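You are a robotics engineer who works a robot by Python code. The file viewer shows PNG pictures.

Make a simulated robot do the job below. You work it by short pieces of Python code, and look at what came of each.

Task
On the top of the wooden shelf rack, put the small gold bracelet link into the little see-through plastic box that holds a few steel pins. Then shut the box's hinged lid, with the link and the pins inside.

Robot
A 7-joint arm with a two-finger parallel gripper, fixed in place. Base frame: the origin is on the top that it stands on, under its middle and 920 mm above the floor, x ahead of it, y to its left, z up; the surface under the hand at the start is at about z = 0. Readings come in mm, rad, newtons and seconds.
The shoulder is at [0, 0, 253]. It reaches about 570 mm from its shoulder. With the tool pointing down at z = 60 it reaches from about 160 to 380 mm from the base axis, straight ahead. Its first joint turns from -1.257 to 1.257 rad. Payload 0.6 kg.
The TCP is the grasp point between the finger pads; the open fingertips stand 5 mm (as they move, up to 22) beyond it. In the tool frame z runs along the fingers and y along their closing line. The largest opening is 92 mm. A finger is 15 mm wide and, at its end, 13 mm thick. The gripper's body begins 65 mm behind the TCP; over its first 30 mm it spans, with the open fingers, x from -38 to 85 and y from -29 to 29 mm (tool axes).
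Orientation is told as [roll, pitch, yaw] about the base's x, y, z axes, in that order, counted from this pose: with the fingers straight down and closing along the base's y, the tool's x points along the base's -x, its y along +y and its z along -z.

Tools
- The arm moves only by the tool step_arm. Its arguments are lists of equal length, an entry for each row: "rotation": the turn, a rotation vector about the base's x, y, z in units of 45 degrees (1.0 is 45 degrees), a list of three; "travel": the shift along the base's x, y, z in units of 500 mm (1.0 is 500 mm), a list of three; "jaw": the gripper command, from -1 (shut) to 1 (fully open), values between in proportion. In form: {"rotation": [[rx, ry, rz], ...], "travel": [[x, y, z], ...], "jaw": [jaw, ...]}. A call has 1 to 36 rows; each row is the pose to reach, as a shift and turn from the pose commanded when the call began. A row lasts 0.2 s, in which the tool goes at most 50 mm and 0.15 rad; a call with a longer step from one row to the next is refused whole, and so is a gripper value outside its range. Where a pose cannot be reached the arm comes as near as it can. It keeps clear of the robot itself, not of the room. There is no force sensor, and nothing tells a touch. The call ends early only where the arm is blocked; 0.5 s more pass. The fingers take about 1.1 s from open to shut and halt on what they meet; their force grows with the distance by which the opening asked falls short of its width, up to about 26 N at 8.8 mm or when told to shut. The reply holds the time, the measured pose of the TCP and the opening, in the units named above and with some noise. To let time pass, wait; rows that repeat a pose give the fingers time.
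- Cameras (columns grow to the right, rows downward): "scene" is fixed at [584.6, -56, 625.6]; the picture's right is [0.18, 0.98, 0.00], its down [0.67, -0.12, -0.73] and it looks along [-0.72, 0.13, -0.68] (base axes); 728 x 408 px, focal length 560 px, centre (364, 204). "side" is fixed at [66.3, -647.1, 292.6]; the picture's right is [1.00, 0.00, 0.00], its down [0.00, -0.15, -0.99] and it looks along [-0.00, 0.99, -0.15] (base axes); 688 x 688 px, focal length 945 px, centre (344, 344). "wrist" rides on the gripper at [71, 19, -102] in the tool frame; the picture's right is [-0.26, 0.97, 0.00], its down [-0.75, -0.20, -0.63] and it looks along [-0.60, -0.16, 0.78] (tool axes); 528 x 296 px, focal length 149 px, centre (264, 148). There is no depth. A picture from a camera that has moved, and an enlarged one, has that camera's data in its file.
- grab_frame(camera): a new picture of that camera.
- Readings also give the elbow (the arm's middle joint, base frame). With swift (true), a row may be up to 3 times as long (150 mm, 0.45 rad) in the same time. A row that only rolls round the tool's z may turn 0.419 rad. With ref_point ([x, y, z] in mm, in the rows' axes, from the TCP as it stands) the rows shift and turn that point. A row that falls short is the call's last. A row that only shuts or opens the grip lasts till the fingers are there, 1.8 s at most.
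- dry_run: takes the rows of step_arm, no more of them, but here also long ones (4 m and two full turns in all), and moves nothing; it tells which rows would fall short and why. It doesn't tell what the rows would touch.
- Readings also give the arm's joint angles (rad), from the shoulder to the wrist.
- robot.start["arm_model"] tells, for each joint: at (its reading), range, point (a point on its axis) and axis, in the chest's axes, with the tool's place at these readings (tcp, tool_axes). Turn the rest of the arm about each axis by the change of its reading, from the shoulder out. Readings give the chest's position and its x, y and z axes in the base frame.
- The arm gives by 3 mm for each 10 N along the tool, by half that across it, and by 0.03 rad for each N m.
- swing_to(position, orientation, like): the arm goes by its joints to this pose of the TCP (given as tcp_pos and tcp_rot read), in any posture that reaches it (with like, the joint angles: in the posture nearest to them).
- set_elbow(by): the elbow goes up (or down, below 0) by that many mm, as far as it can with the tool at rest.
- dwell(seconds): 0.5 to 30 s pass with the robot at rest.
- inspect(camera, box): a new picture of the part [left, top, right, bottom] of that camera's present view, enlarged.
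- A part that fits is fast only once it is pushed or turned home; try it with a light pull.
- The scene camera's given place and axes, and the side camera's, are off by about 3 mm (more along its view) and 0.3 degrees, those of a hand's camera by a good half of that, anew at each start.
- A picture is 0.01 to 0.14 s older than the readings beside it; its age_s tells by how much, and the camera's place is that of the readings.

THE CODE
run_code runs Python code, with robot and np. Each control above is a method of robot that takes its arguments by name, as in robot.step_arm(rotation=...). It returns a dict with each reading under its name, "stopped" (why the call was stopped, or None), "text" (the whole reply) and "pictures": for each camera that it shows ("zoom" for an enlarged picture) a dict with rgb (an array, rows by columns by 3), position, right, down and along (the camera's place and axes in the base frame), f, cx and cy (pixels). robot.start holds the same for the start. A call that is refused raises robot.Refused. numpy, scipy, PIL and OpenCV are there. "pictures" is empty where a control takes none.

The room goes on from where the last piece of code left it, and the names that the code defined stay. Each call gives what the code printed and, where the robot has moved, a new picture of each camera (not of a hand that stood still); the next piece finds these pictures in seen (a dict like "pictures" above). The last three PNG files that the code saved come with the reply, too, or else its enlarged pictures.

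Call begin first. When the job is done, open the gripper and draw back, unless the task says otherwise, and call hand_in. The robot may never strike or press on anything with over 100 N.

Request:
begin()

```text
The code runs in /workdir/runs/start0.
time_s: 0.0
tcp_pos: [235.3, -31.3, 233.9]
tcp_rot: [0.0, 0.0, 0.0]
width: 92.2
joint angles: [0.077, 0.131, -0.066, 1.669, -0.038, 1.342, -0.106]
elbow: [45.5, -5.1, 441.3]
chest position: [0.3, 0.7, 254.1]
chest axes: [[1.0, 0.0, 0.0], [0.0, 1.0, 0.0], [0.0, 0.0, 1.0]]
at 0 s; pictures: scene, wrist, side
```

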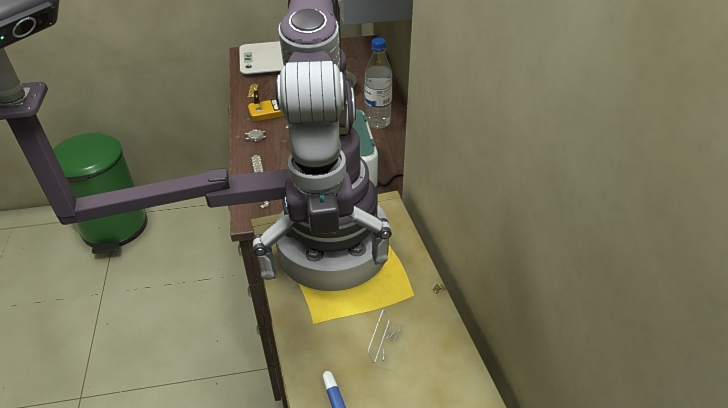

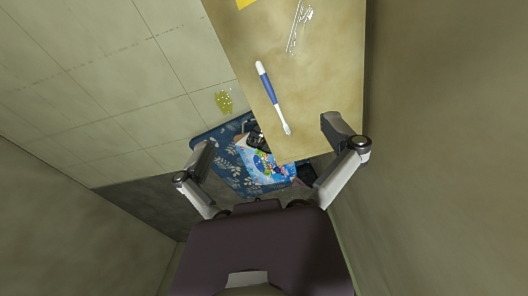

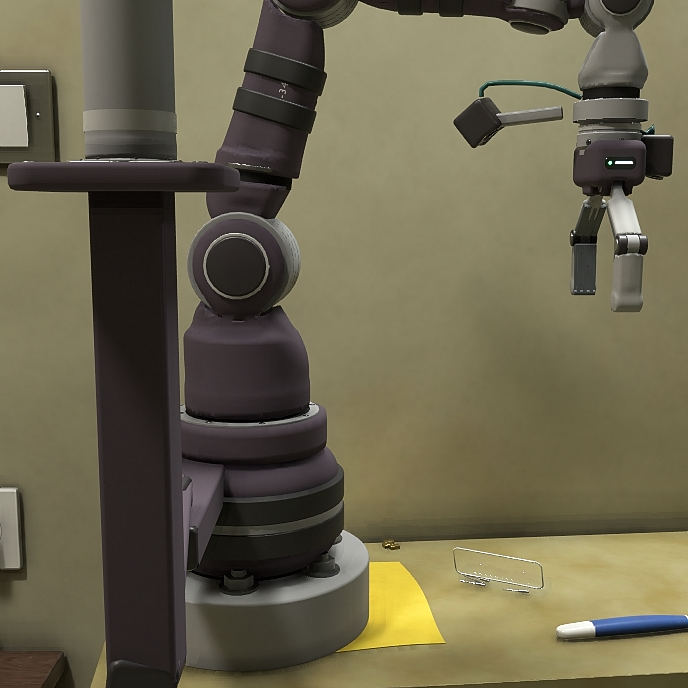

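```python
print(robot.start.keys())
print(robot.start["arm_model"])
for k,p in robot.start["pictures"].items():
    print(k,{a:b for a,b in p.items() if a!='rgb'})
from PIL import Image
def save(p,name):
    Image.fromarray(np.array(p['rgb']).astype(np.uint8)).save(name)
r=robot.inspect(camera="scene",box=[340,270,460,380]); z1=r['pictures']['zoom']; save(z1,'a.png'); print({a:b for a,b in z1.items() if a!='rgb'}, z1['rgb'].shape)
r=robot.inspect(camera="side",box=[440,510,560,620]); z2=r['pictures']['zoom']; save(z2,'b.png');print({a:b for a,b in z2.items() if a!='rgb'}, z2['rgb'].shape)
r=robot.inspect(camera="side",box=[360,515,420,575]); z3=r['pictures']['zoom']; save(z3,'c.png');print({a:b for a,b in z3.items() if a!='rgb'}, z3['rgb'].shape)
```

```text
dict_keys(['stopped', 'text', 'time_s', 'tcp_pos', 'tcp_rot', 'width', 'joint angles', 'elbow', 'chest position', 'chest axes', 'pictures', 'arm_model'])
{'at': [0.07732, 0.13055, -0.06562, 1.66801, -0.03787, 1.34286, -0.10577], 'range': [[-1.20428, 1.20428], [-1.46608, 2.05949], [-2.56563, 2.56563], [0.03491, 2.56563], [-1.46608, 1.46608], [-2.00713, 2.00713], [-3.00197, 3.00197]], 'point': [[0.0, 0.0, -103.0], [0.0, 0.0, 0.0], [7.4, -0.6, 56.5], [46.9, -5.1, 185.5], [189.7, -25.7, 175.2], [235.3, -30.5, 164.6], [235.3, -30.5, 106.6]], 'axis': [[0.0, 0.0, -1.0], [0.0773, 0.997, 0.0], [0.1299, -0.0101, 0.9915], [0.142, 0.9898, -0.0085], [-0.2246, 0.0238, -0.9742], [0.1055, 0.9944, 0.0], [0.0001, 0.0, -1.0]], 'slides': [False, False, False, False, False, False, False], 'tcp': [235.3, -30.5, -19.4], 'tool_axes': [[-1.0, -0.0001, -0.0001], [-0.0001, 1.0, 0.0], [0.0001, 0.0, -1.0]]}
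scene {'position': array([584.6, -56. , 625.6]), 'right': array([0.181 , 0.9835, 0.    ]), 'down': array([ 0.6679, -0.1229, -0.734 ]), 'along': array([-0.7219,  0.1329, -0.6791]), 'f': 560.5, 'cx': 364.0, 'cy': 204.0, 'age_s': 0.042}
wrist {'position': array([165.5, -11.5, 335.9]), 'right': array([2.603e-01, 9.655e-01, 6.000e-04]), 'down': array([ 0.7538, -0.2036,  0.6248]), 'along': array([ 0.6034, -0.1621, -0.7809]), 'f': 148.9, 'cx': 264.0, 'cy': 148.0, 'age_s': 0.022}
side {'position': array([  66.3, -647.1,  292.6]), 'right': array([1.    , 0.0022, 0.    ]), 'down': array([ 3.000e-04, -1.497e-01, -9.887e-01]), 'along': array([-0.0021,  0.9887, -0.1497]), 'f': 945.1, 'cx': 344.0, 'cy': 344.0, 'age_s': 0.023}
{'position': array([584.6, -56. , 625.6]), 'right': array([0.181 , 0.9835, 0.    ]), 'down': array([ 0.6679, -0.1229, -0.734 ]), 'along': array([-0.7219,  0.1329, -0.6791]), 'f': 2078.9, 'cx': 230.5, 'cy': -244.8, 'age_s': 0.042} (408, 728, 3)
{'position': array([  66.3, -647.1,  292.6]), 'right': array([1.    , 0.0022, 0.    ]), 'down': array([ 3.000e-04, -1.497e-01, -9.887e-01]), 'along': array([-0.0021,  0.9887, -0.1497]), 'f': 5418.8, 'cx': -550.4, 'cy': -923.1, 'age_s': 0.023} (688, 688, 3)
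{'position': array([  66.3, -647.1,  292.6]), 'right': array([1.    , 0.0022, 0.    ]), 'down': array([ 3.000e-04, -1.497e-01, -9.887e-01]), 'along': array([-0.0021,  0.9887, -0.1497]), 'f': 10837.5, 'cx': -183.5, 'cy': -1960.8, 'age_s': 0.023} (688, 688, 3)
at 0 s; pictures: a.png, b.png, c.png
```

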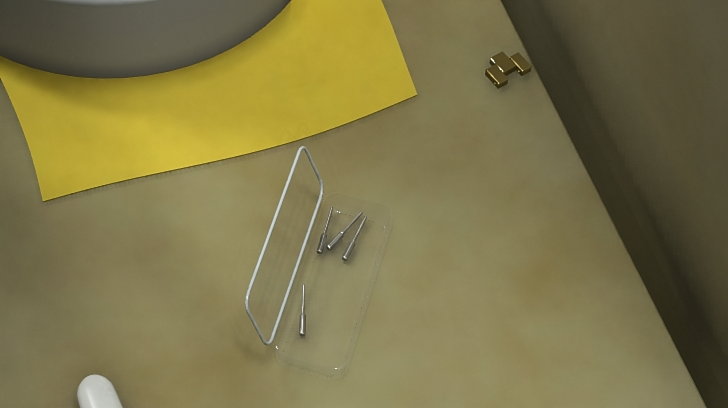

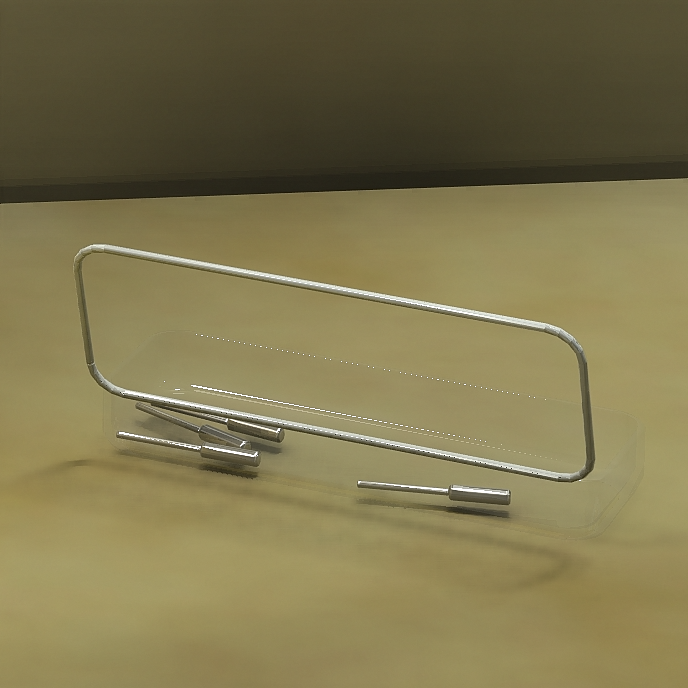

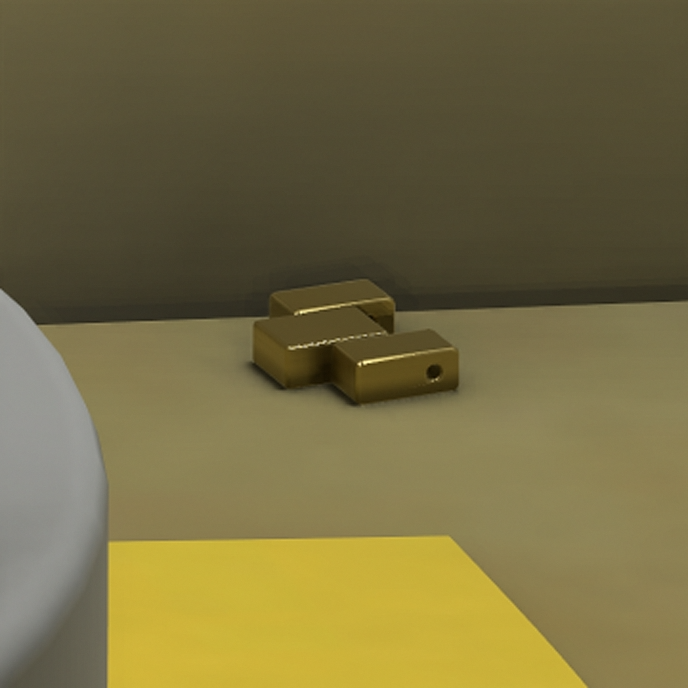

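```python
def ray(p,u,v):
    d=np.array(p['along'])+np.array(p['right'])*(u-p['cx'])/p['f']+np.array(p['down'])*(v-p['cy'])/p['f']
    return np.array(p['position'],float), d/np.linalg.norm(d)
def onz(p,u,v,z=0):
    o,d=ray(p,u,v); t=(z-o[2])/d[2]; return o+t*d
def proj(p,X):
    d=np.array(X,float)-np.array(p['position'])
    zz=d@np.array(p['along'])
    return np.array([p['cx']+p['f']*(d@np.array(p['right']))/zz, p['cy']+p['f']*(d@np.array(p['down']))/zz])
def tri(*obs):
    A=np.zeros((3,3));b=np.zeros(3);rs=[]
    for p,u,v in obs:
        o,d=ray(p,u,v);M=np.eye(3)-np.outer(d,d);A+=M;b+=M@o;rs.append((o,M))
    X=np.linalg.solve(A,b)
    return X,[float(np.linalg.norm(M@(X-o))) for o,M in rs]
np.set_printoptions(precision=2,suppress=True)
def zoom(cam,box,name=None):
    r=robot.inspect(camera=cam,box=box); z=r['pictures']['zoom']
    if name: save(z,name)
    return z
z4=zoom('scene',[420,278,456,298],'a.png')
z5=zoom('scene',[350,304,420,372],'b.png')
z6=zoom('wrist',[250,0,350,70],'c.png')
print(tri((z1,507,67),(z3,352,335)))
print(tri((z1,303,334),(z2,508,498)))
print(tri((z1,304,285),(z2,360,484)))
print(tri((z1,303,148),(z2,85,251)))
print(tri((z1,247,300),(z2,575,337)))
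print(tri((z1,269,344),(z2,585,476)))
print(tri((z1,322,190),(z2,100,382)))
```

```text
(array([106.28, 140.27,  -3.86]), [1.3589783419706432, 1.3589783419706454])
(array([206.63,  39.06,  -3.4 ]), [0.8225823448623163, 0.8225823448622143])
(array([187.65,  43.41,  -3.37]), [0.8877659027741039, 0.887765902774167])
(array([151.28,  50.02,  26.45]), [1.2878126240501597, 1.287812624050122])
(array([210.  ,  18.58,  27.61]), [0.29655921271682184, 0.2965592127167857])
(array([213.76,  25.62,   5.51]), [0.6986854612027921, 0.6986854612029119])
(array([154.73,  56.86,   4.97]), [1.594000312184899, 1.5940003121849007])
at 0 s; pictures: a.png, b.png, c.png
```

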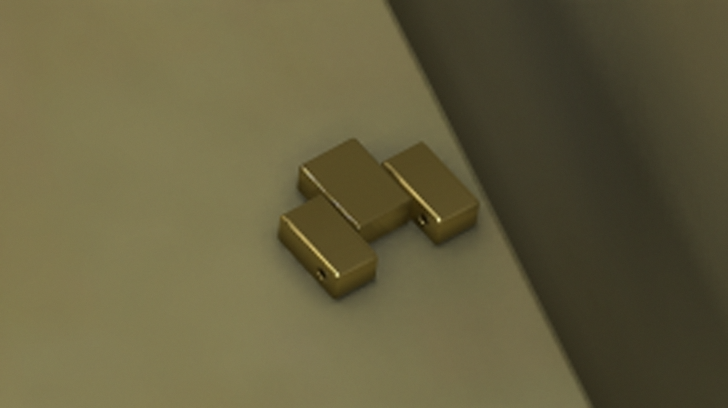

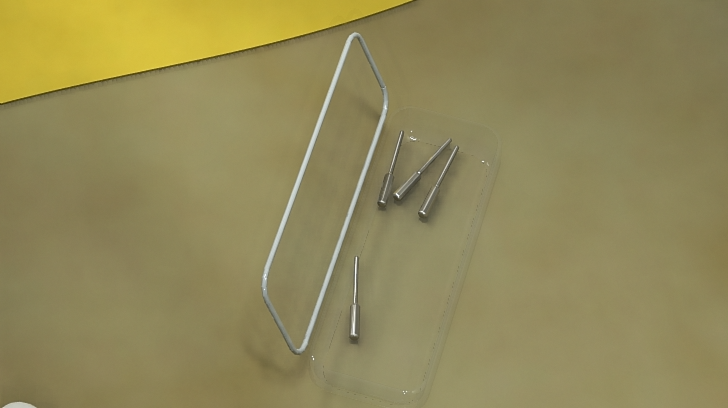

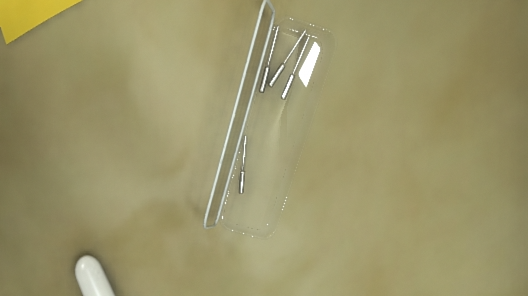

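```python
S=robot.start['pictures']['scene'];D=robot.start['pictures']['side'];W=robot.start['pictures']['wrist']
for z in (0,-5):
    print('z',z)
    print('edge',onz(z4,388,0,z),onz(z4,591,407,z),onz(S,400,193,z),onz(S,505,405,z))
    print('edge side',onz(z3,40,325,z),onz(z3,686,302,z),onz(z2,0,204,z),onz(z2,686,179,z))
    for nm,pts in dict(near=[(281,216),(320,195),(376,254),(337,276)],mid=[(300,165),(354,138),(411,199),(359,229)],far=[(383,163),(421,142),(479,203),(440,222)]).items():
        print(nm,[onz(z4,u,v,z+3.5) for u,v in pts])
    print('side near',[onz(z3,u,v,z+3.5) for u,v in [(331,345),(357,363),(459,349),(430,330)]])
    print('side bottom',[onz(z3,u,v,z) for u,v in [(357,404),(459,389),(285,389),(252,361)]])
print(tri((z4,337,276),(z3,459,349)),tri((z4,281,216),(z3,357,363)),tri((z4,300,165),(z3,287,347)),tri((z4,421,142),(z3,270,292)),tri((z4,479,203),(z3,366,279)))
za=zoom('side',[430,60,688,330],'a.png')
zb=zoom('scene',[230,140,410,290],'b.png')
zc=zoom('scene',[380,150,560,400],'c.png')
```

```text
z 0
edge [ 88.42 146.29   0.  ] [135.65 150.88   0.  ] [-96.24 130.81   0.  ] [294.58 167.23   0.  ]
edge side [ 81.48 134.71   0.  ] [130.54 139.68   0.  ] [148.26 141.56   0.  ] [254.92 152.62   0.  ]
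near [array([113.2 , 129.08,   3.5 ]), array([111.56, 133.09,   3.5 ]), array([118.78, 136.12,   3.5 ]), array([120.5, 132.1,   3.5])]
mid [array([108.  , 132.27,   3.5 ]), array([105.92, 137.8 ,   3.5 ]), array([113.44, 140.84,   3.5 ]), array([115.84, 135.42,   3.5 ])]
far [array([109.11, 139.54,   3.5 ]), array([107.43, 143.5 ,   3.5 ]), array([114.96, 146.6 ,   3.5 ]), array([116.37, 142.63,   3.5 ])]
side near [array([102.78, 121.27,   3.5 ]), array([104.54, 117.58,   3.5 ]), array([112.22, 120.46,   3.5 ]), array([110.28, 124.38,   3.5 ])]
side bottom [array([104.6 , 118.47,   0.  ]), array([112.31, 121.53,   0.  ]), array([ 99.41, 121.5 ,   0.  ]), array([ 97.18, 127.24,   0.  ])]
z -5
edge [ 84.46 147.9   -5.  ] [132.07 152.53  -5.  ] [-101.68  132.3    -5.  ] [292.26 169.01  -5.  ]
edge side [ 81.74 148.07  -5.  ] [131.64 153.13  -5.  ] [149.66 155.04  -5.  ] [258.14 166.29  -5.  ]
near [array([109.42, 130.57,  -1.5 ]), array([107.76, 134.61,  -1.5 ]), array([115.03, 137.67,  -1.5 ]), array([116.77, 133.62,  -1.5 ])]
mid [array([104.17, 133.78,  -1.5 ]), array([102.08, 139.35,  -1.5 ]), array([109.66, 142.42,  -1.5 ]), array([112.07, 136.96,  -1.5 ])]
far [array([105.29, 141.11,  -1.5 ]), array([103.6 , 145.11,  -1.5 ]), array([111.18, 148.22,  -1.5 ]), array([112.61, 144.22,  -1.5 ])]
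side near [array([103.41, 134.55,  -1.5 ]), array([105.2 , 130.81,  -1.5 ]), array([113.01, 133.74,  -1.5 ]), array([111.05, 137.72,  -1.5 ])]
side bottom [array([105.26, 131.55,  -5.  ]), array([113.1 , 134.66,  -5.  ]), array([ 99.97, 134.63,  -5.  ]), array([ 97.7 , 140.47,  -5.  ])]
(array([114.1 , 134.68,  -2.87]), [1.3818654469796061, 1.3818654469796128]) (array([106.4 , 131.74,  -3.  ]), [1.5621824651118386, 1.5621824651118492]) (array([101.23, 134.92,  -2.92]), [1.5237617946286672, 1.5237617946286897]) (array([100.49, 146.35,  -2.93]), [1.6564486901286453, 1.656448690128608]) (array([108.  , 149.53,  -3.06]), [1.6644585233247549, 1.6644585233247304])
at 0 s; pictures: a.png, b.png, c.png
```

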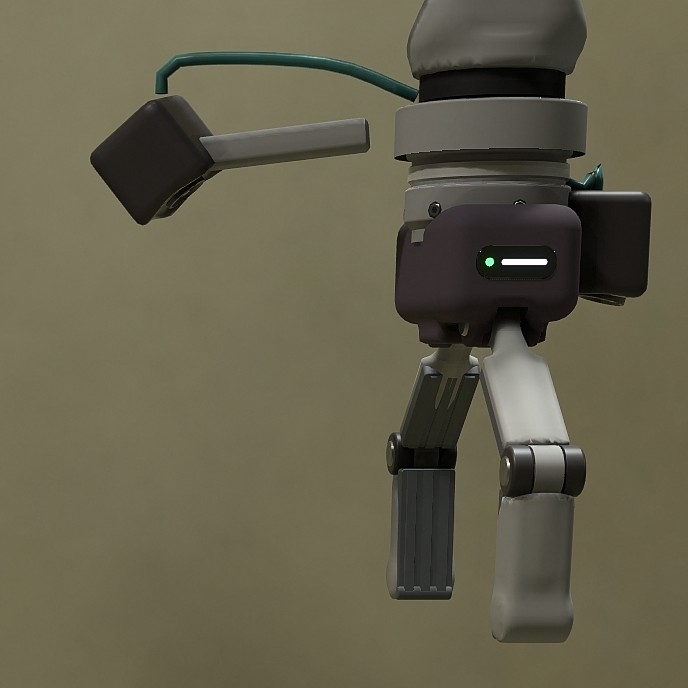

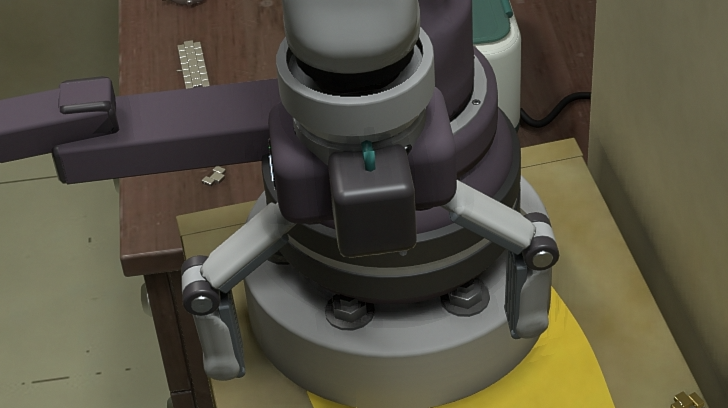

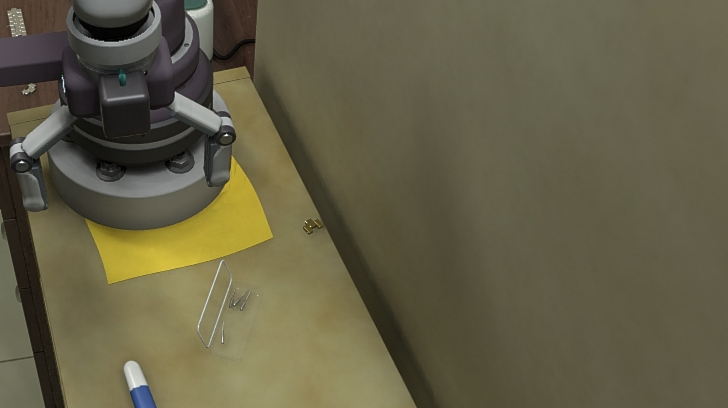

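```python
import cv2
from scipy import ndimage as ndi
def projN(p,X):
    d=X-np.array(p['position'])
    zz=d@np.array(p['along'])
    return p['cx']+p['f']*(d@np.array(p['right']))/zz, p['cy']+p['f']*(d@np.array(p['down']))/zz
def warp(p,X):
    u,v=projN(p,X)
    return cv2.remap(np.array(p['rgb']).astype(np.float32),(u-0.5).astype(np.float32),(v-0.5).astype(np.float32),cv2.INTER_LINEAR)
a=np.radians(5.4); e=np.array([np.cos(a),np.sin(a),0]); n=np.array([-np.sin(a),np.cos(a),0])
ss,zz=np.meshgrid(np.arange(40,250,1.),np.arange(210,30,-1.))
res=[]
for d in range(-10,70,4):
    X=np.array([108,150,0])+d*n+ss[...,None]*e+zz[...,None]*np.array([0,0,1.])
    A=warp(S,X).mean(2);B=warp(D,X).mean(2);C=warp(W,X).mean(2)
    f=lambda I: ndi.gaussian_filter(I,3)-ndi.gaussian_filter(I,14)
    A,B,C=f(A),f(B),f(C)
    cc=lambda A,B:(A*B).sum()/np.sqrt((A*A).sum()*(B*B).sum())
    print(d,round(cc(A,B),3),round(cc(A,C),3),round(cc(B,C),3))
zoom('wrist',[280,120,420,296],'a.png')
zoom('scene',[370,130,450,220],'b.png')
zoom('side',[0,420,260,688],'c.png')
```

```text
-10 -0.031 0.035 -0.018
-6 -0.022 0.037 0.006
-2 0.03 0.044 0.009
2 0.052 0.022 -0.007
6 0.046 0.008 -0.015
10 0.055 0.005 -0.019
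14 0.069 -0.0 -0.019
18 0.071 -0.002 -0.015
22 0.039 -0.003 -0.011
26 0.013 -0.003 -0.014
30 0.005 -0.005 -0.016
34 0.004 -0.005 0.006
38 -0.011 -0.003 0.062
42 -0.026 -0.005 0.121
46 -0.025 -0.003 0.154
50 -0.029 -0.004 0.138
54 -0.029 -0.005 0.088
58 -0.026 -0.005 0.011
62 -0.02 0.001 -0.059
66 -0.013 0.007 -0.105
at 0 s; pictures: a.png, b.png, c.png
```

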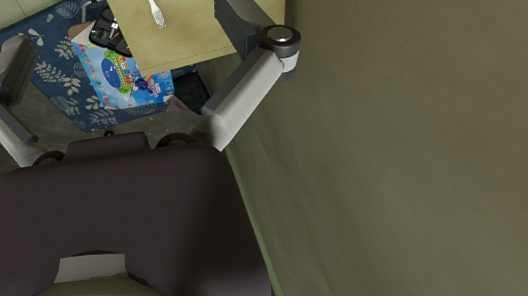

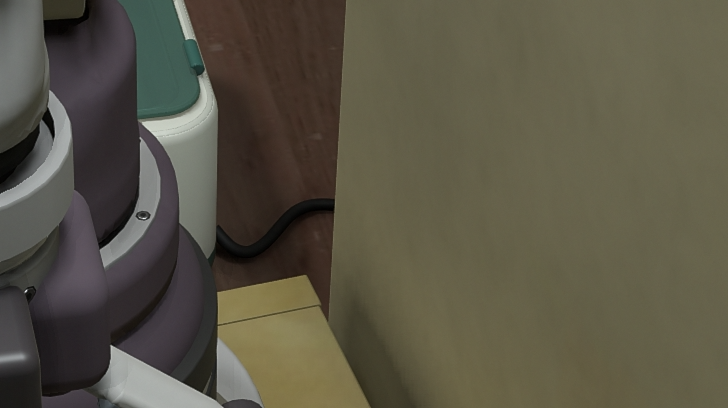

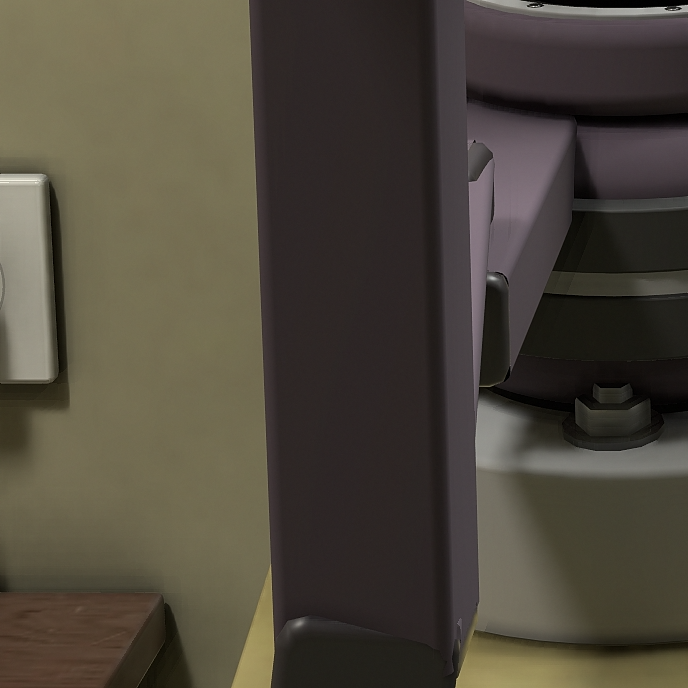

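```python
from scipy.spatial.transform import Rotation as Rot
R0=np.diag([-1.,1,-1])
def Rrpy(rpy): return Rot.from_euler('xyz',rpy).as_matrix()@R0
def rpyR(R): return Rot.from_matrix(R@R0).as_euler('xyz')
def Ryt(yaw,tilt=0):
    # tilt>0: the hand's top leans toward tool +x (camera side)
    R=Rrpy([0,0,np.radians(yaw)])
    return R@Rot.from_rotvec([0,-np.radians(tilt),0]).as_matrix()
print(Ryt(113,20))
cmd=dict(p=np.array([235.3,-30.8,233.8]),R=Rrpy([0,0,0]),jaw=1.0)
def w2j(w): return float(np.clip(w/46.-1,-1,1))
def rows(p,R,jaw,step=25,rstep=0.12,nmin=1,hold=0):
    dp=np.array(p,float)-cmd['p']; rv=Rot.from_matrix(R@cmd['R'].T).as_rotvec()
    n=int(max(nmin,np.ceil(np.linalg.norm(dp)/step),np.ceil(np.linalg.norm(rv)/rstep)))
    fr=list(np.arange(1,n+1)/n)+[1.]*hold
    return dict(rotation=[(rv*f/(np.pi/4)).tolist() for f in fr],travel=[(dp*f/500).tolist() for f in fr],jaw=[jaw]*len(fr))
def rep(r):
    print('t',r['time_s'],'tcp',r['tcp_pos'],'rot',r['tcp_rot'],'w',r['width'],'stopped',r['stopped'],'q',r['joint angles'],'elbow',r['elbow'])
def move(p=None,R=None,w=None,**k):
    global last
    p=cmd['p'] if p is None else np.array(p,float); R=cmd['R'] if R is None else R
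    jaw=cmd['jaw'] if w is None else w2j(w)
    r=robot.step_arm(**rows(p,R,jaw,**k))
    cmd.update(p=p.copy(),R=R,jaw=jaw); last=r
    rep(r); print('   cmd',p,'err',np.array(r['tcp_pos'])-p,'rot err',np.degrees(Rot.from_matrix(Rrpy(r['tcp_rot'])@R.T).as_rotvec()))
    if r['stopped'] or 'short' in r['text']: print(r['text'])
    return r
def dry(path):
    rot=[];tr=[]
    for p,R in path:
        rot.append((Rot.from_matrix(R@cmd['R'].T).as_rotvec()/(np.pi/4)).tolist()); tr.append(((np.array(p)-cmd['p'])/500).tolist())
    r=robot.dry_run(rotation=rot,travel=tr,jaw=[cmd['jaw']]*len(rot)); print(r['text']); return r
for t in (0,15,25,35):
    print('tilt',t)
    dry([([220,0,150],Ryt(113,0)),([150,90,100],Ryt(113,t)),([110,130,60],Ryt(113,t)),([110,135,18],Ryt(113,t))])
```

```text
[[ 0.37 -0.92 -0.13]
 [-0.86 -0.39  0.31]
 [-0.34  0.   -0.94]]
tilt 0
every row is in reach
tilt 15
every row is in reach
tilt 25
every row is in reach
tilt 35
every row is in reach
at 0 s; pictures: scene, wrist, side
```

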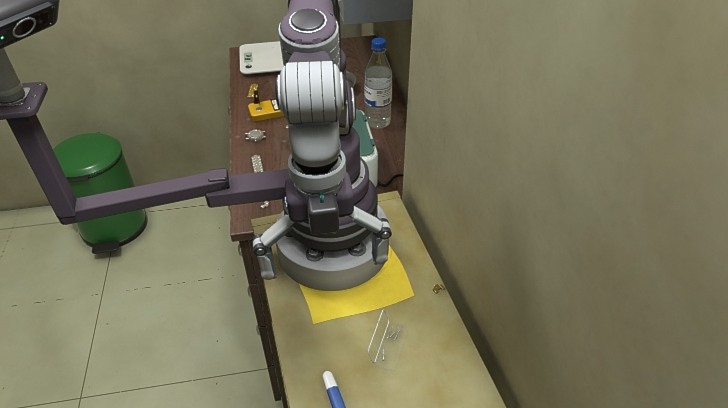

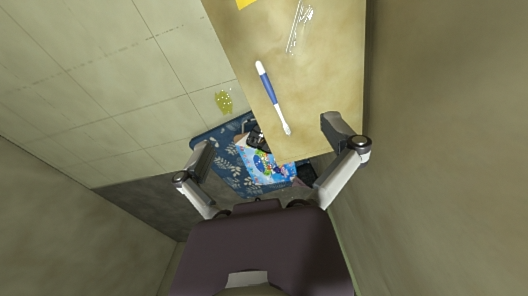

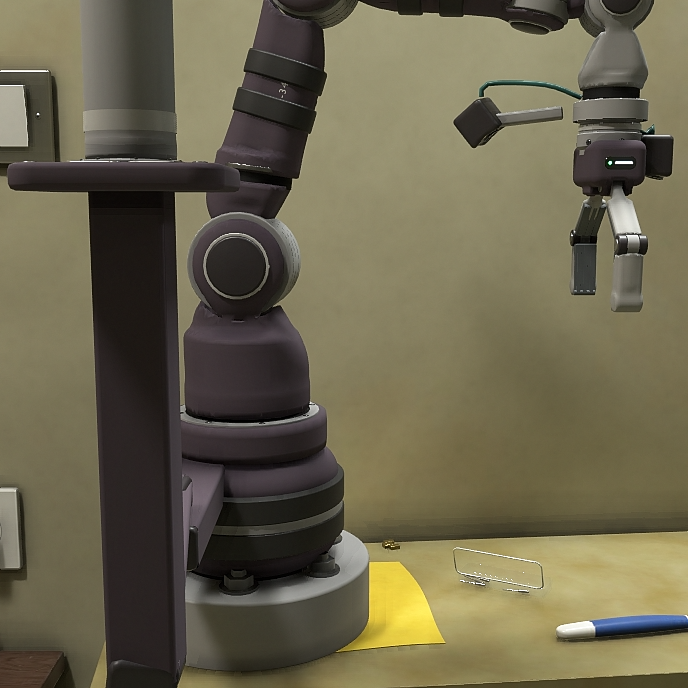

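```python
r=move([220,0,150],Ryt(90,0),w=24,hold=2)
print(r['pictures'].keys())
```

```text
t 3.4 tcp [220.0, -0.1, 148.4] rot [0.001, 0.002, 1.568] w 23.9 stopped None q [-0.124, 0.192, -0.14, 2.061, -0.04, 0.892, -1.552] elbow [58.6, 2.3, 435.1]
   cmd [220.   0. 150.] err [ 0.  -0.1 -1.6] rot err [-0.11  0.06 -0.16]
dict_keys([])
at 3 s; pictures: scene, wrist, side
```

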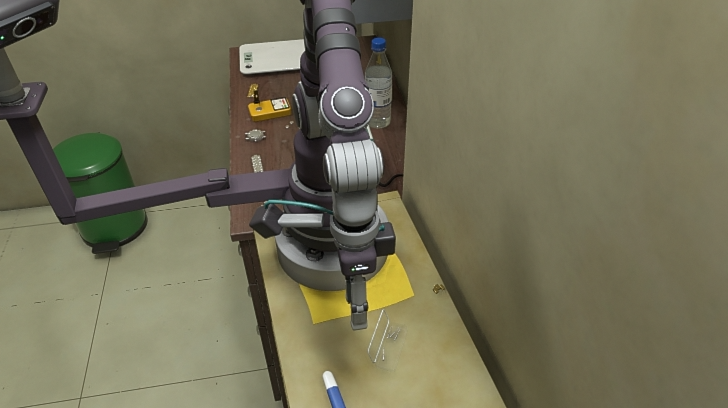

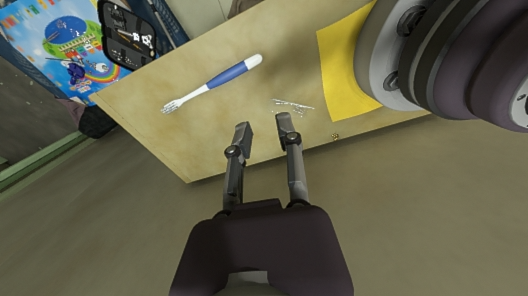

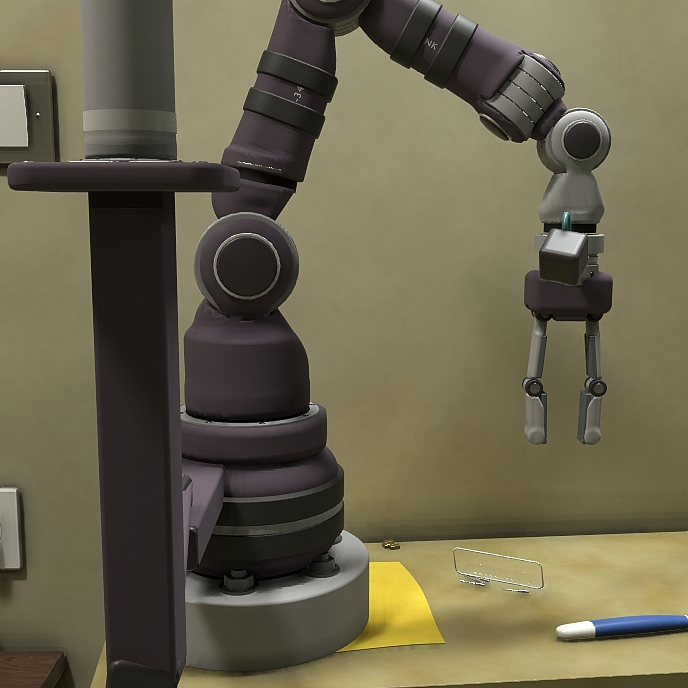

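```python
def zat(cam,X,half,name=None):
    p=robot.grab_frame(camera=cam)['pictures'][cam] if cam=='wrist' else (S if cam=='scene' else D)
    u,v=proj(p,X); h,w=p['rgb'].shape[:2]
    hh=half*h/w
    box=[u-half,v-hh,u+half,v+hh]
    box=[int(round(b)) for b in box]
    if box[0]<0: box[2]-=box[0];box[0]=0
    if box[1]<0: box[3]-=box[1];box[1]=0
    if box[2]>w: box[0]-=box[2]-w;box[2]=w
    if box[3]>h: box[1]-=box[3]-h;box[3]=h
    return zoom(cam,box,name)
def pose(n=5):
    P=[];Q=[]
    for i in range(n):
        r=robot.grab_frame(camera='wrist'); P.append(r['tcp_pos']);Q.append(r['tcp_rot'])
    return np.mean(P,0),Rrpy(np.mean(Q,0)),np.std(P,0)
r=robot.grab_frame(camera='wrist'); print(r.keys(), r['text'])
W1=r['pictures']['wrist']
T=np.array(last['tcp_pos']); Rm=Rrpy(last['tcp_rot'])
tip=T+Rm@[0,0,15]
c1s=zat('side',tip,57,'a.png');c1c=zat('scene',tip,55,'b.png');c1w=zat('wrist',tip,55,'c.png')
for c in (c1s,c1c,c1w): print(proj(c,T),proj(c,T+Rm@[0,0,22]))
```

```text
dict_keys(['stopped', 'text', 'taken', 'pictures']) taken
[348.91 219.91] [342.17 404.83]
[361.48 145.66] [362.87 228.11]
[262.07 193.59] [261.61 129.35]
at 3 s; pictures: a.png, b.png, c.png
```

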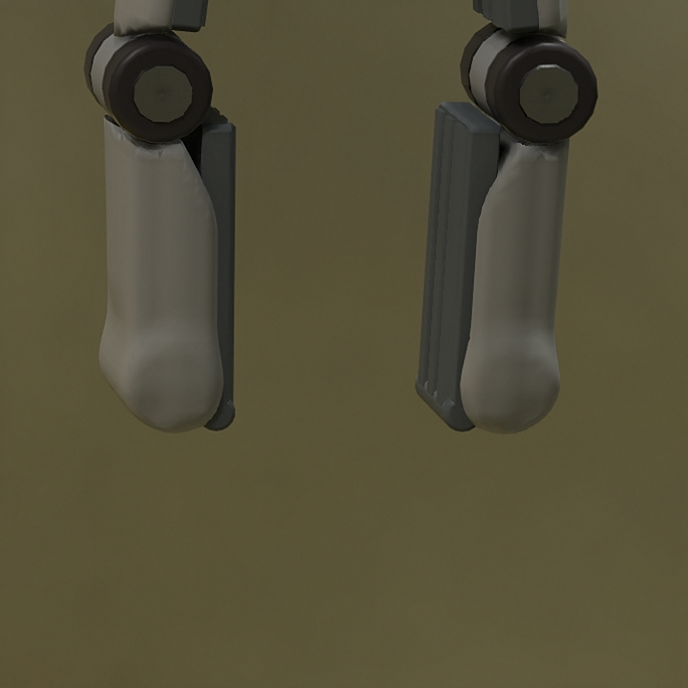

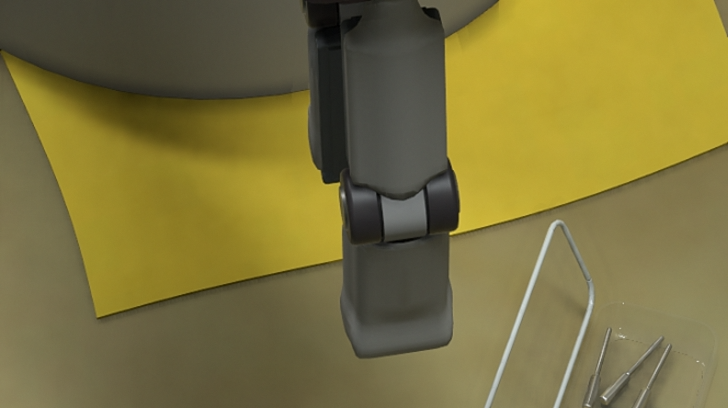

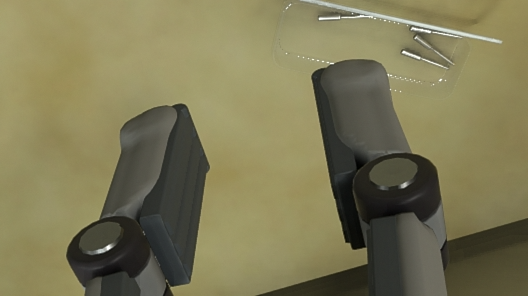

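```python
def wallshots():
    return [zoom('wrist',[310,130,528,252]), zoom('wrist',[0,160,218,282])]
A1=wallshots(); T1=last
r=move([170,50,150],Ryt(90,0),hold=2)
A2=wallshots(); T2=last
save(A1[0],'a.png');save(A2[0],'b.png')
zoom('wrist',[380,30,528,200],'c.png')
```

```text
t 4.4 tcp [170.1, 51.1, 149.0] rot [-0.001, 0.005, 1.567] w 23.9 stopped None q [-0.286, -0.012, 0.01, 2.314, 0.005, 0.84, -1.272] elbow [20.4, 8.7, 442.7]
   cmd [170.  50. 150.] err [ 0.1  1.1 -1. ] rot err [-0.29 -0.06 -0.22]
at 4 s; pictures: scene, wrist, side, a.png, b.png, c.png
```

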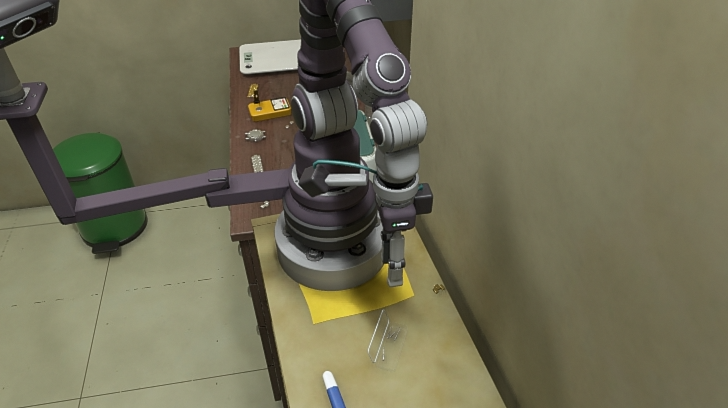

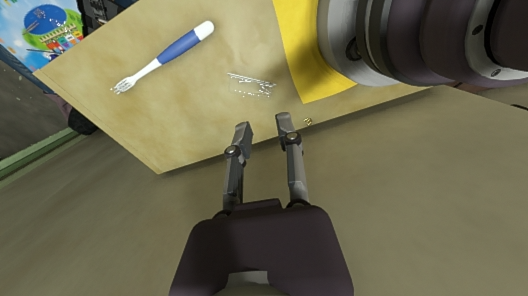

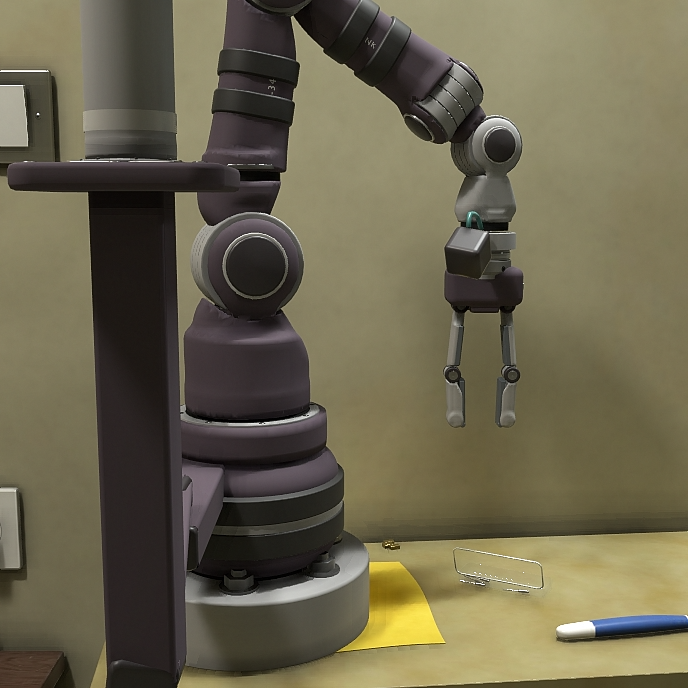

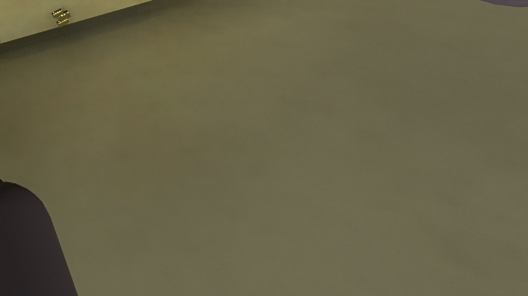

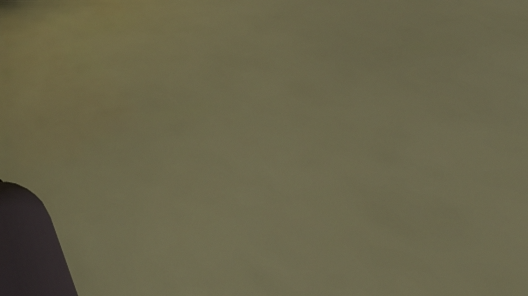

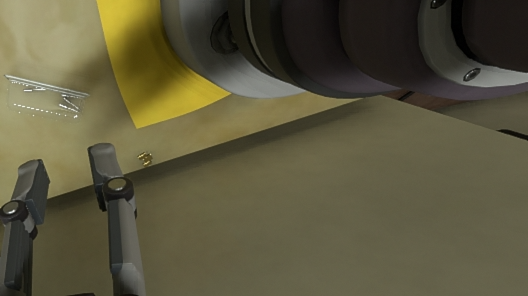

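```python
zc2=zoom('wrist',[430,70,528,125],'a.png')
zs=zoom('scene',[370,130,450,220])
W2=robot.grab_frame(camera='wrist')['pictures']['wrist']
def inter2(r1,r2):
    o1,d1=r1;o2,d2=r2
    t=np.linalg.solve(np.array([d1[:2],-d2[:2]]).T,(o2-o1)[:2]); return o1+t[0]*d1
# find wall corner edge in scene zoom
for v in (20,100,250,290):
    g=zs['rgb'][v].astype(float)[:,1]; u=300+np.argmax(np.diff(g[300:380]))+1
    print(v,u,onz(zs,u,v,0))
ss,zz=np.meshgrid(np.arange(-60,70,1.),np.arange(200,50,-1.))
for d in range(-10,60,3):
    X=np.array([108,150,0])+d*n+ss[...,None]*e+zz[...,None]*np.array([0,0,1.])
    Aa=warp(A1[0],X).mean(2);B=warp(A2[0],X).mean(2);C=warp(S,X).mean(2)
    m=ndi.binary_erosion((Aa>60)&(B>60)&(C>60),iterations=14)
    f=lambda I: (ndi.gaussian_filter(I,2)-ndi.gaussian_filter(I,6))[m]
    Aa,B,C=f(Aa),f(B),f(C)
    print(d,m.sum(),round(cc(Aa,B),3),round(cc(Aa,C),3),round(cc(B,C),3))
```

```text
20 331 [-258.45  173.92    0.  ]
100 319 [-205.92  156.51   -0.  ]
250 374 [-112.13  155.86    0.  ]
290 311 [-94.38 127.46   0.  ]
-10 6297 0.291 -0.012 0.136
-7 6373 0.362 -0.002 0.042
-4 6367 0.439 -0.041 -0.007
-1 6341 0.522 0.052 -0.003
2 6316 0.614 0.121 0.003
5 6286 0.665 0.008 -0.035
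8 6256 0.723 -0.007 -0.039
11 6222 0.757 -0.066 -0.09
14 6200 0.756 0.086 -0.049
17 6168 0.737 0.329 0.337
20 6129 0.701 0.174 0.344
23 6096 0.642 0.088 0.131
26 6057 0.582 0.115 0.071
29 6015 0.516 0.179 0.121
32 5989 0.437 0.114 0.13
35 5946 0.363 -0.038 0.066
38 5891 0.318 -0.06 0.031
41 5856 0.271 -0.063 -0.003
44 5812 0.243 0.027 0.002
47 5762 0.197 0.019 0.011
50 5727 0.16 -0.016 0.083
53 5674 0.122 0.022 0.122
56 5611 0.098 -0.009 0.059
59 5572 0.094 0.028 0.004
at 4 s; pictures: a.png
```

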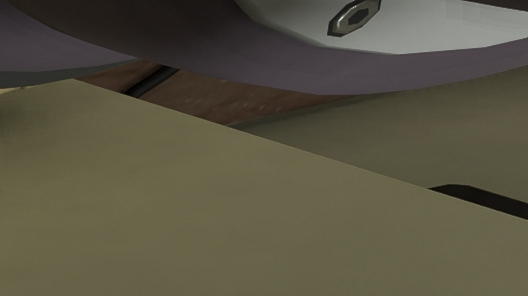

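```python
for (u,v) in [(345,5),(329,318)]:
    for (uu,vv) in [(76,79),(428,189),(527,220)]:
        X=inter2(ray(zc2,uu,vv),ray(zs,u,v)); print(X,(X-[108,150,0])@n)
# link and edge in the wrist camera
zl=zat('wrist',[108,140,2],44,'a.png')
zb=zat('wrist',[185,50,5],44,'b.png')
print({a:b for a,b in zl.items() if a!='rgb'})
```

```text
[-167.56  154.19  -56.85] 30.100391772119515
[-166.42  153.87   43.93] 29.677116284777004
[-166.16  153.79   63.21] 29.57795227905098
[-172.81  157.07  -61.93] 33.46853851034896
[-171.64  156.75   40.52] 33.03310269602583
[-171.37  156.67   60.12] 32.931092942459735
{'position': array([149.8, -20.5, 250.4]), 'right': array([-0.96,  0.26, -0.  ]), 'down': array([0.2 , 0.76, 0.62]), 'along': array([ 0.17,  0.6 , -0.78]), 'f': 881.6, 'cx': 3.5, 'cy': 278.2, 'age_s': 0.017}
at 4 s; pictures: a.png, b.png
```

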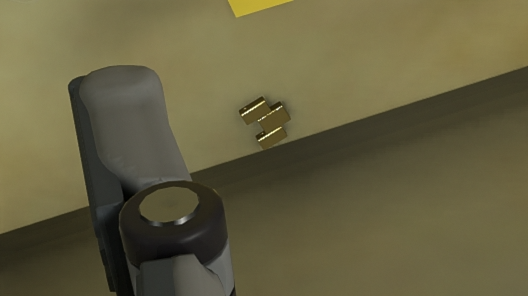

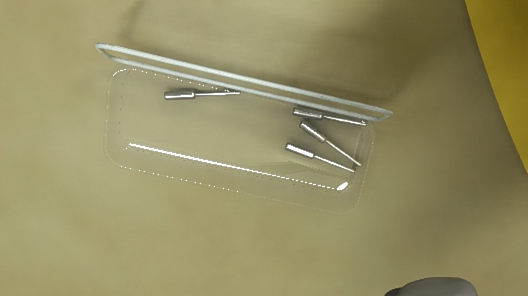

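```python
c2s=zat('side',np.array(last['tcp_pos'])+[0,0,-10],57); P2=last
r=move([130,100,110],Ryt(113,12),hold=1)
r=move([125,105,60],Ryt(113,12),hold=3); P3=last
T=np.array(last['tcp_pos']); Rm=Rrpy(last['tcp_rot'])
c3s=zat('side',[115,120,25],57,'a.png');c3c=zat('scene',[118,120,25],55,'b.png');c3w=zat('wrist',[110,130,10],44,'c.png')
```

```text
t 5.7 tcp [130.3, 100.1, 108.9] rot [-0.005, -0.209, 1.97] w 23.9 stopped None q [-0.309, 0.103, 0.042, 2.506, -0.237, 0.527, -1.501] elbow [39.4, 14.8, 441.9]
   cmd [130. 100. 110.] err [ 0.3  0.1 -1.1] rot err [ 0.09 -0.27 -0.19]
t 7.0 tcp [124.2, 104.7, 59.1] rot [-0.003, -0.212, 1.973] w 23.9 stopped None q [-0.344, 0.393, 0.065, 2.541, -0.19, 0.201, -1.531] elbow [86.5, 33.1, 419.1]
   cmd [125. 105.  60.] err [-0.8 -0.3 -0.9] rot err [ 0.2  -0.1   0.01]
at 7 s; pictures: scene, wrist, side, a.png, b.png, c.png
```

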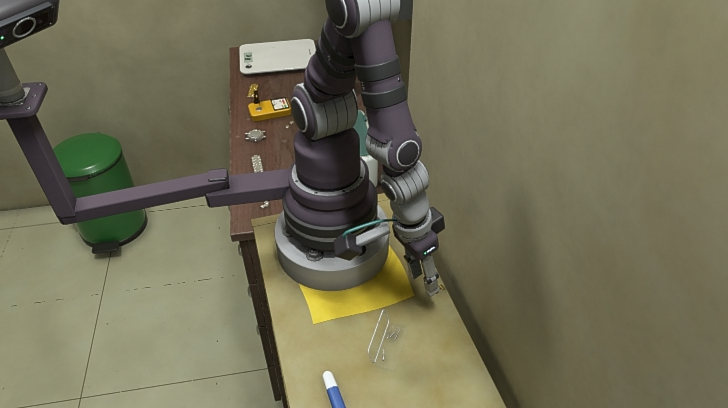

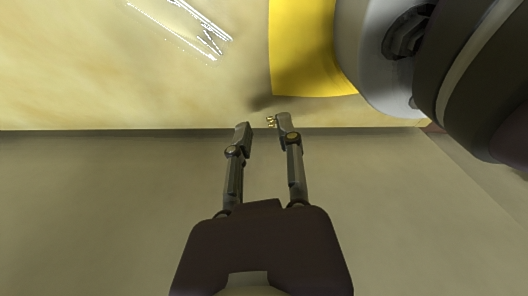

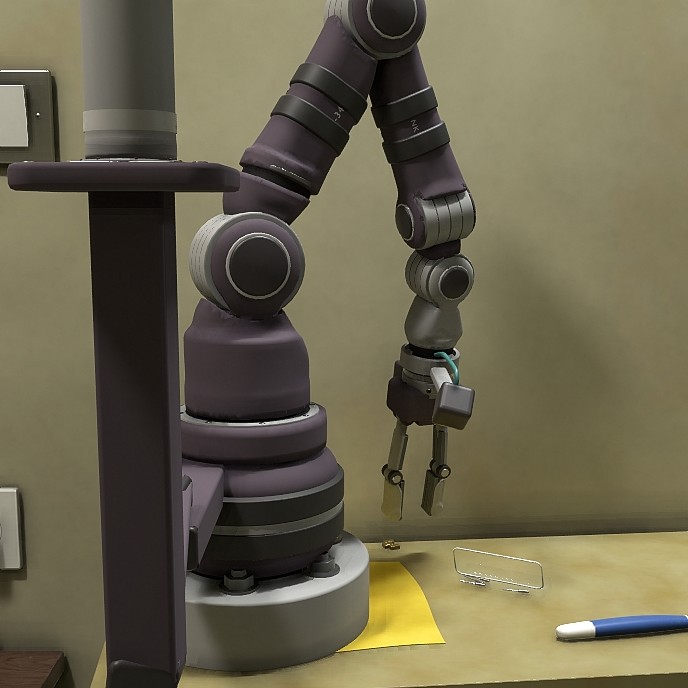

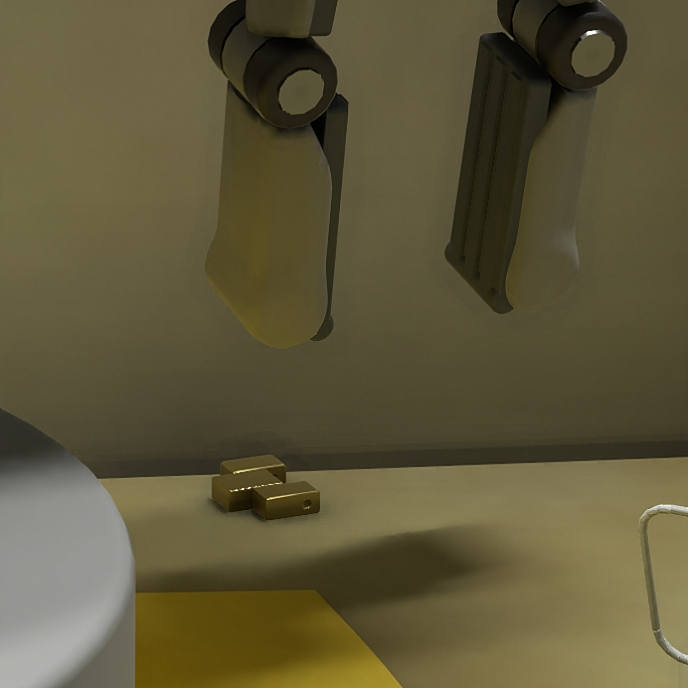

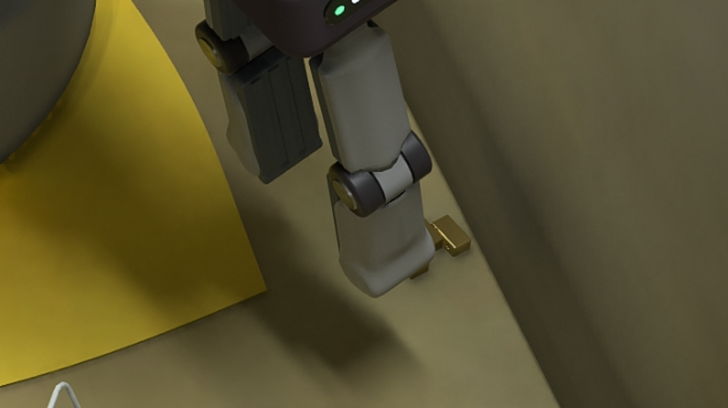

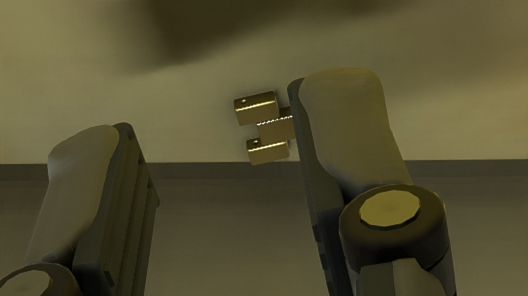

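```python
ps=[robot.grab_frame(camera='wrist')['pictures']['wrist'] for i in range(8)]
print(np.array([p['position'] for p in ps])); print(np.array([p['along'] for p in ps])*1000)
def camR(p): return np.array([p['right'],p['down'],p['along']],float).T
Rw=Rrpy([0,0,0]).T@camR(W); print(Rw, Rrpy([0,0,0]).T@(W['position']-np.array(robot.start['tcp_pos'])))
Rw3=Rrpy(P3['tcp_rot']).T@camR(ps[0]); print(Rw3, Rrpy(P3['tcp_rot']).T@(ps[0]['position']-np.array(P3['tcp_pos'])))
save(c2s,'a.png')
c3b=zat('wrist',[185,50,8],60,'b.png')
c3k=zat('wrist',[110,90,0],60,'c.png')
```

```text
[[142.3  13.6 143.8]
 [142.3  13.6 143.8]
 [142.3  13.6 143.8]
 [142.3  13.6 143.8]
 [142.3  13.6 143.8]
 [142.3  13.6 143.8]
 [142.3  13.6 143.8]
 [142.3  13.6 143.8]]
[[-141.7  757.3 -637.4]
 [-141.7  757.3 -637.4]
 [-141.7  757.3 -637.4]
 [-141.7  757.3 -637.4]
 [-141.7  757.3 -637.4]
 [-141.7  757.3 -637.4]
 [-141.7  757.3 -637.4]
 [-141.7  757.3 -637.4]]
[[-0.26 -0.75 -0.6 ]
 [ 0.97 -0.2  -0.16]
 [-0.   -0.62  0.78]] [  69.8   19.8 -102. ]
[[-0.26 -0.75 -0.6 ]
 [ 0.96 -0.21 -0.16]
 [-0.   -0.62  0.78]] [  71.06   18.7  -101.99]
at 7 s; pictures: a.png, b.png, c.png
```

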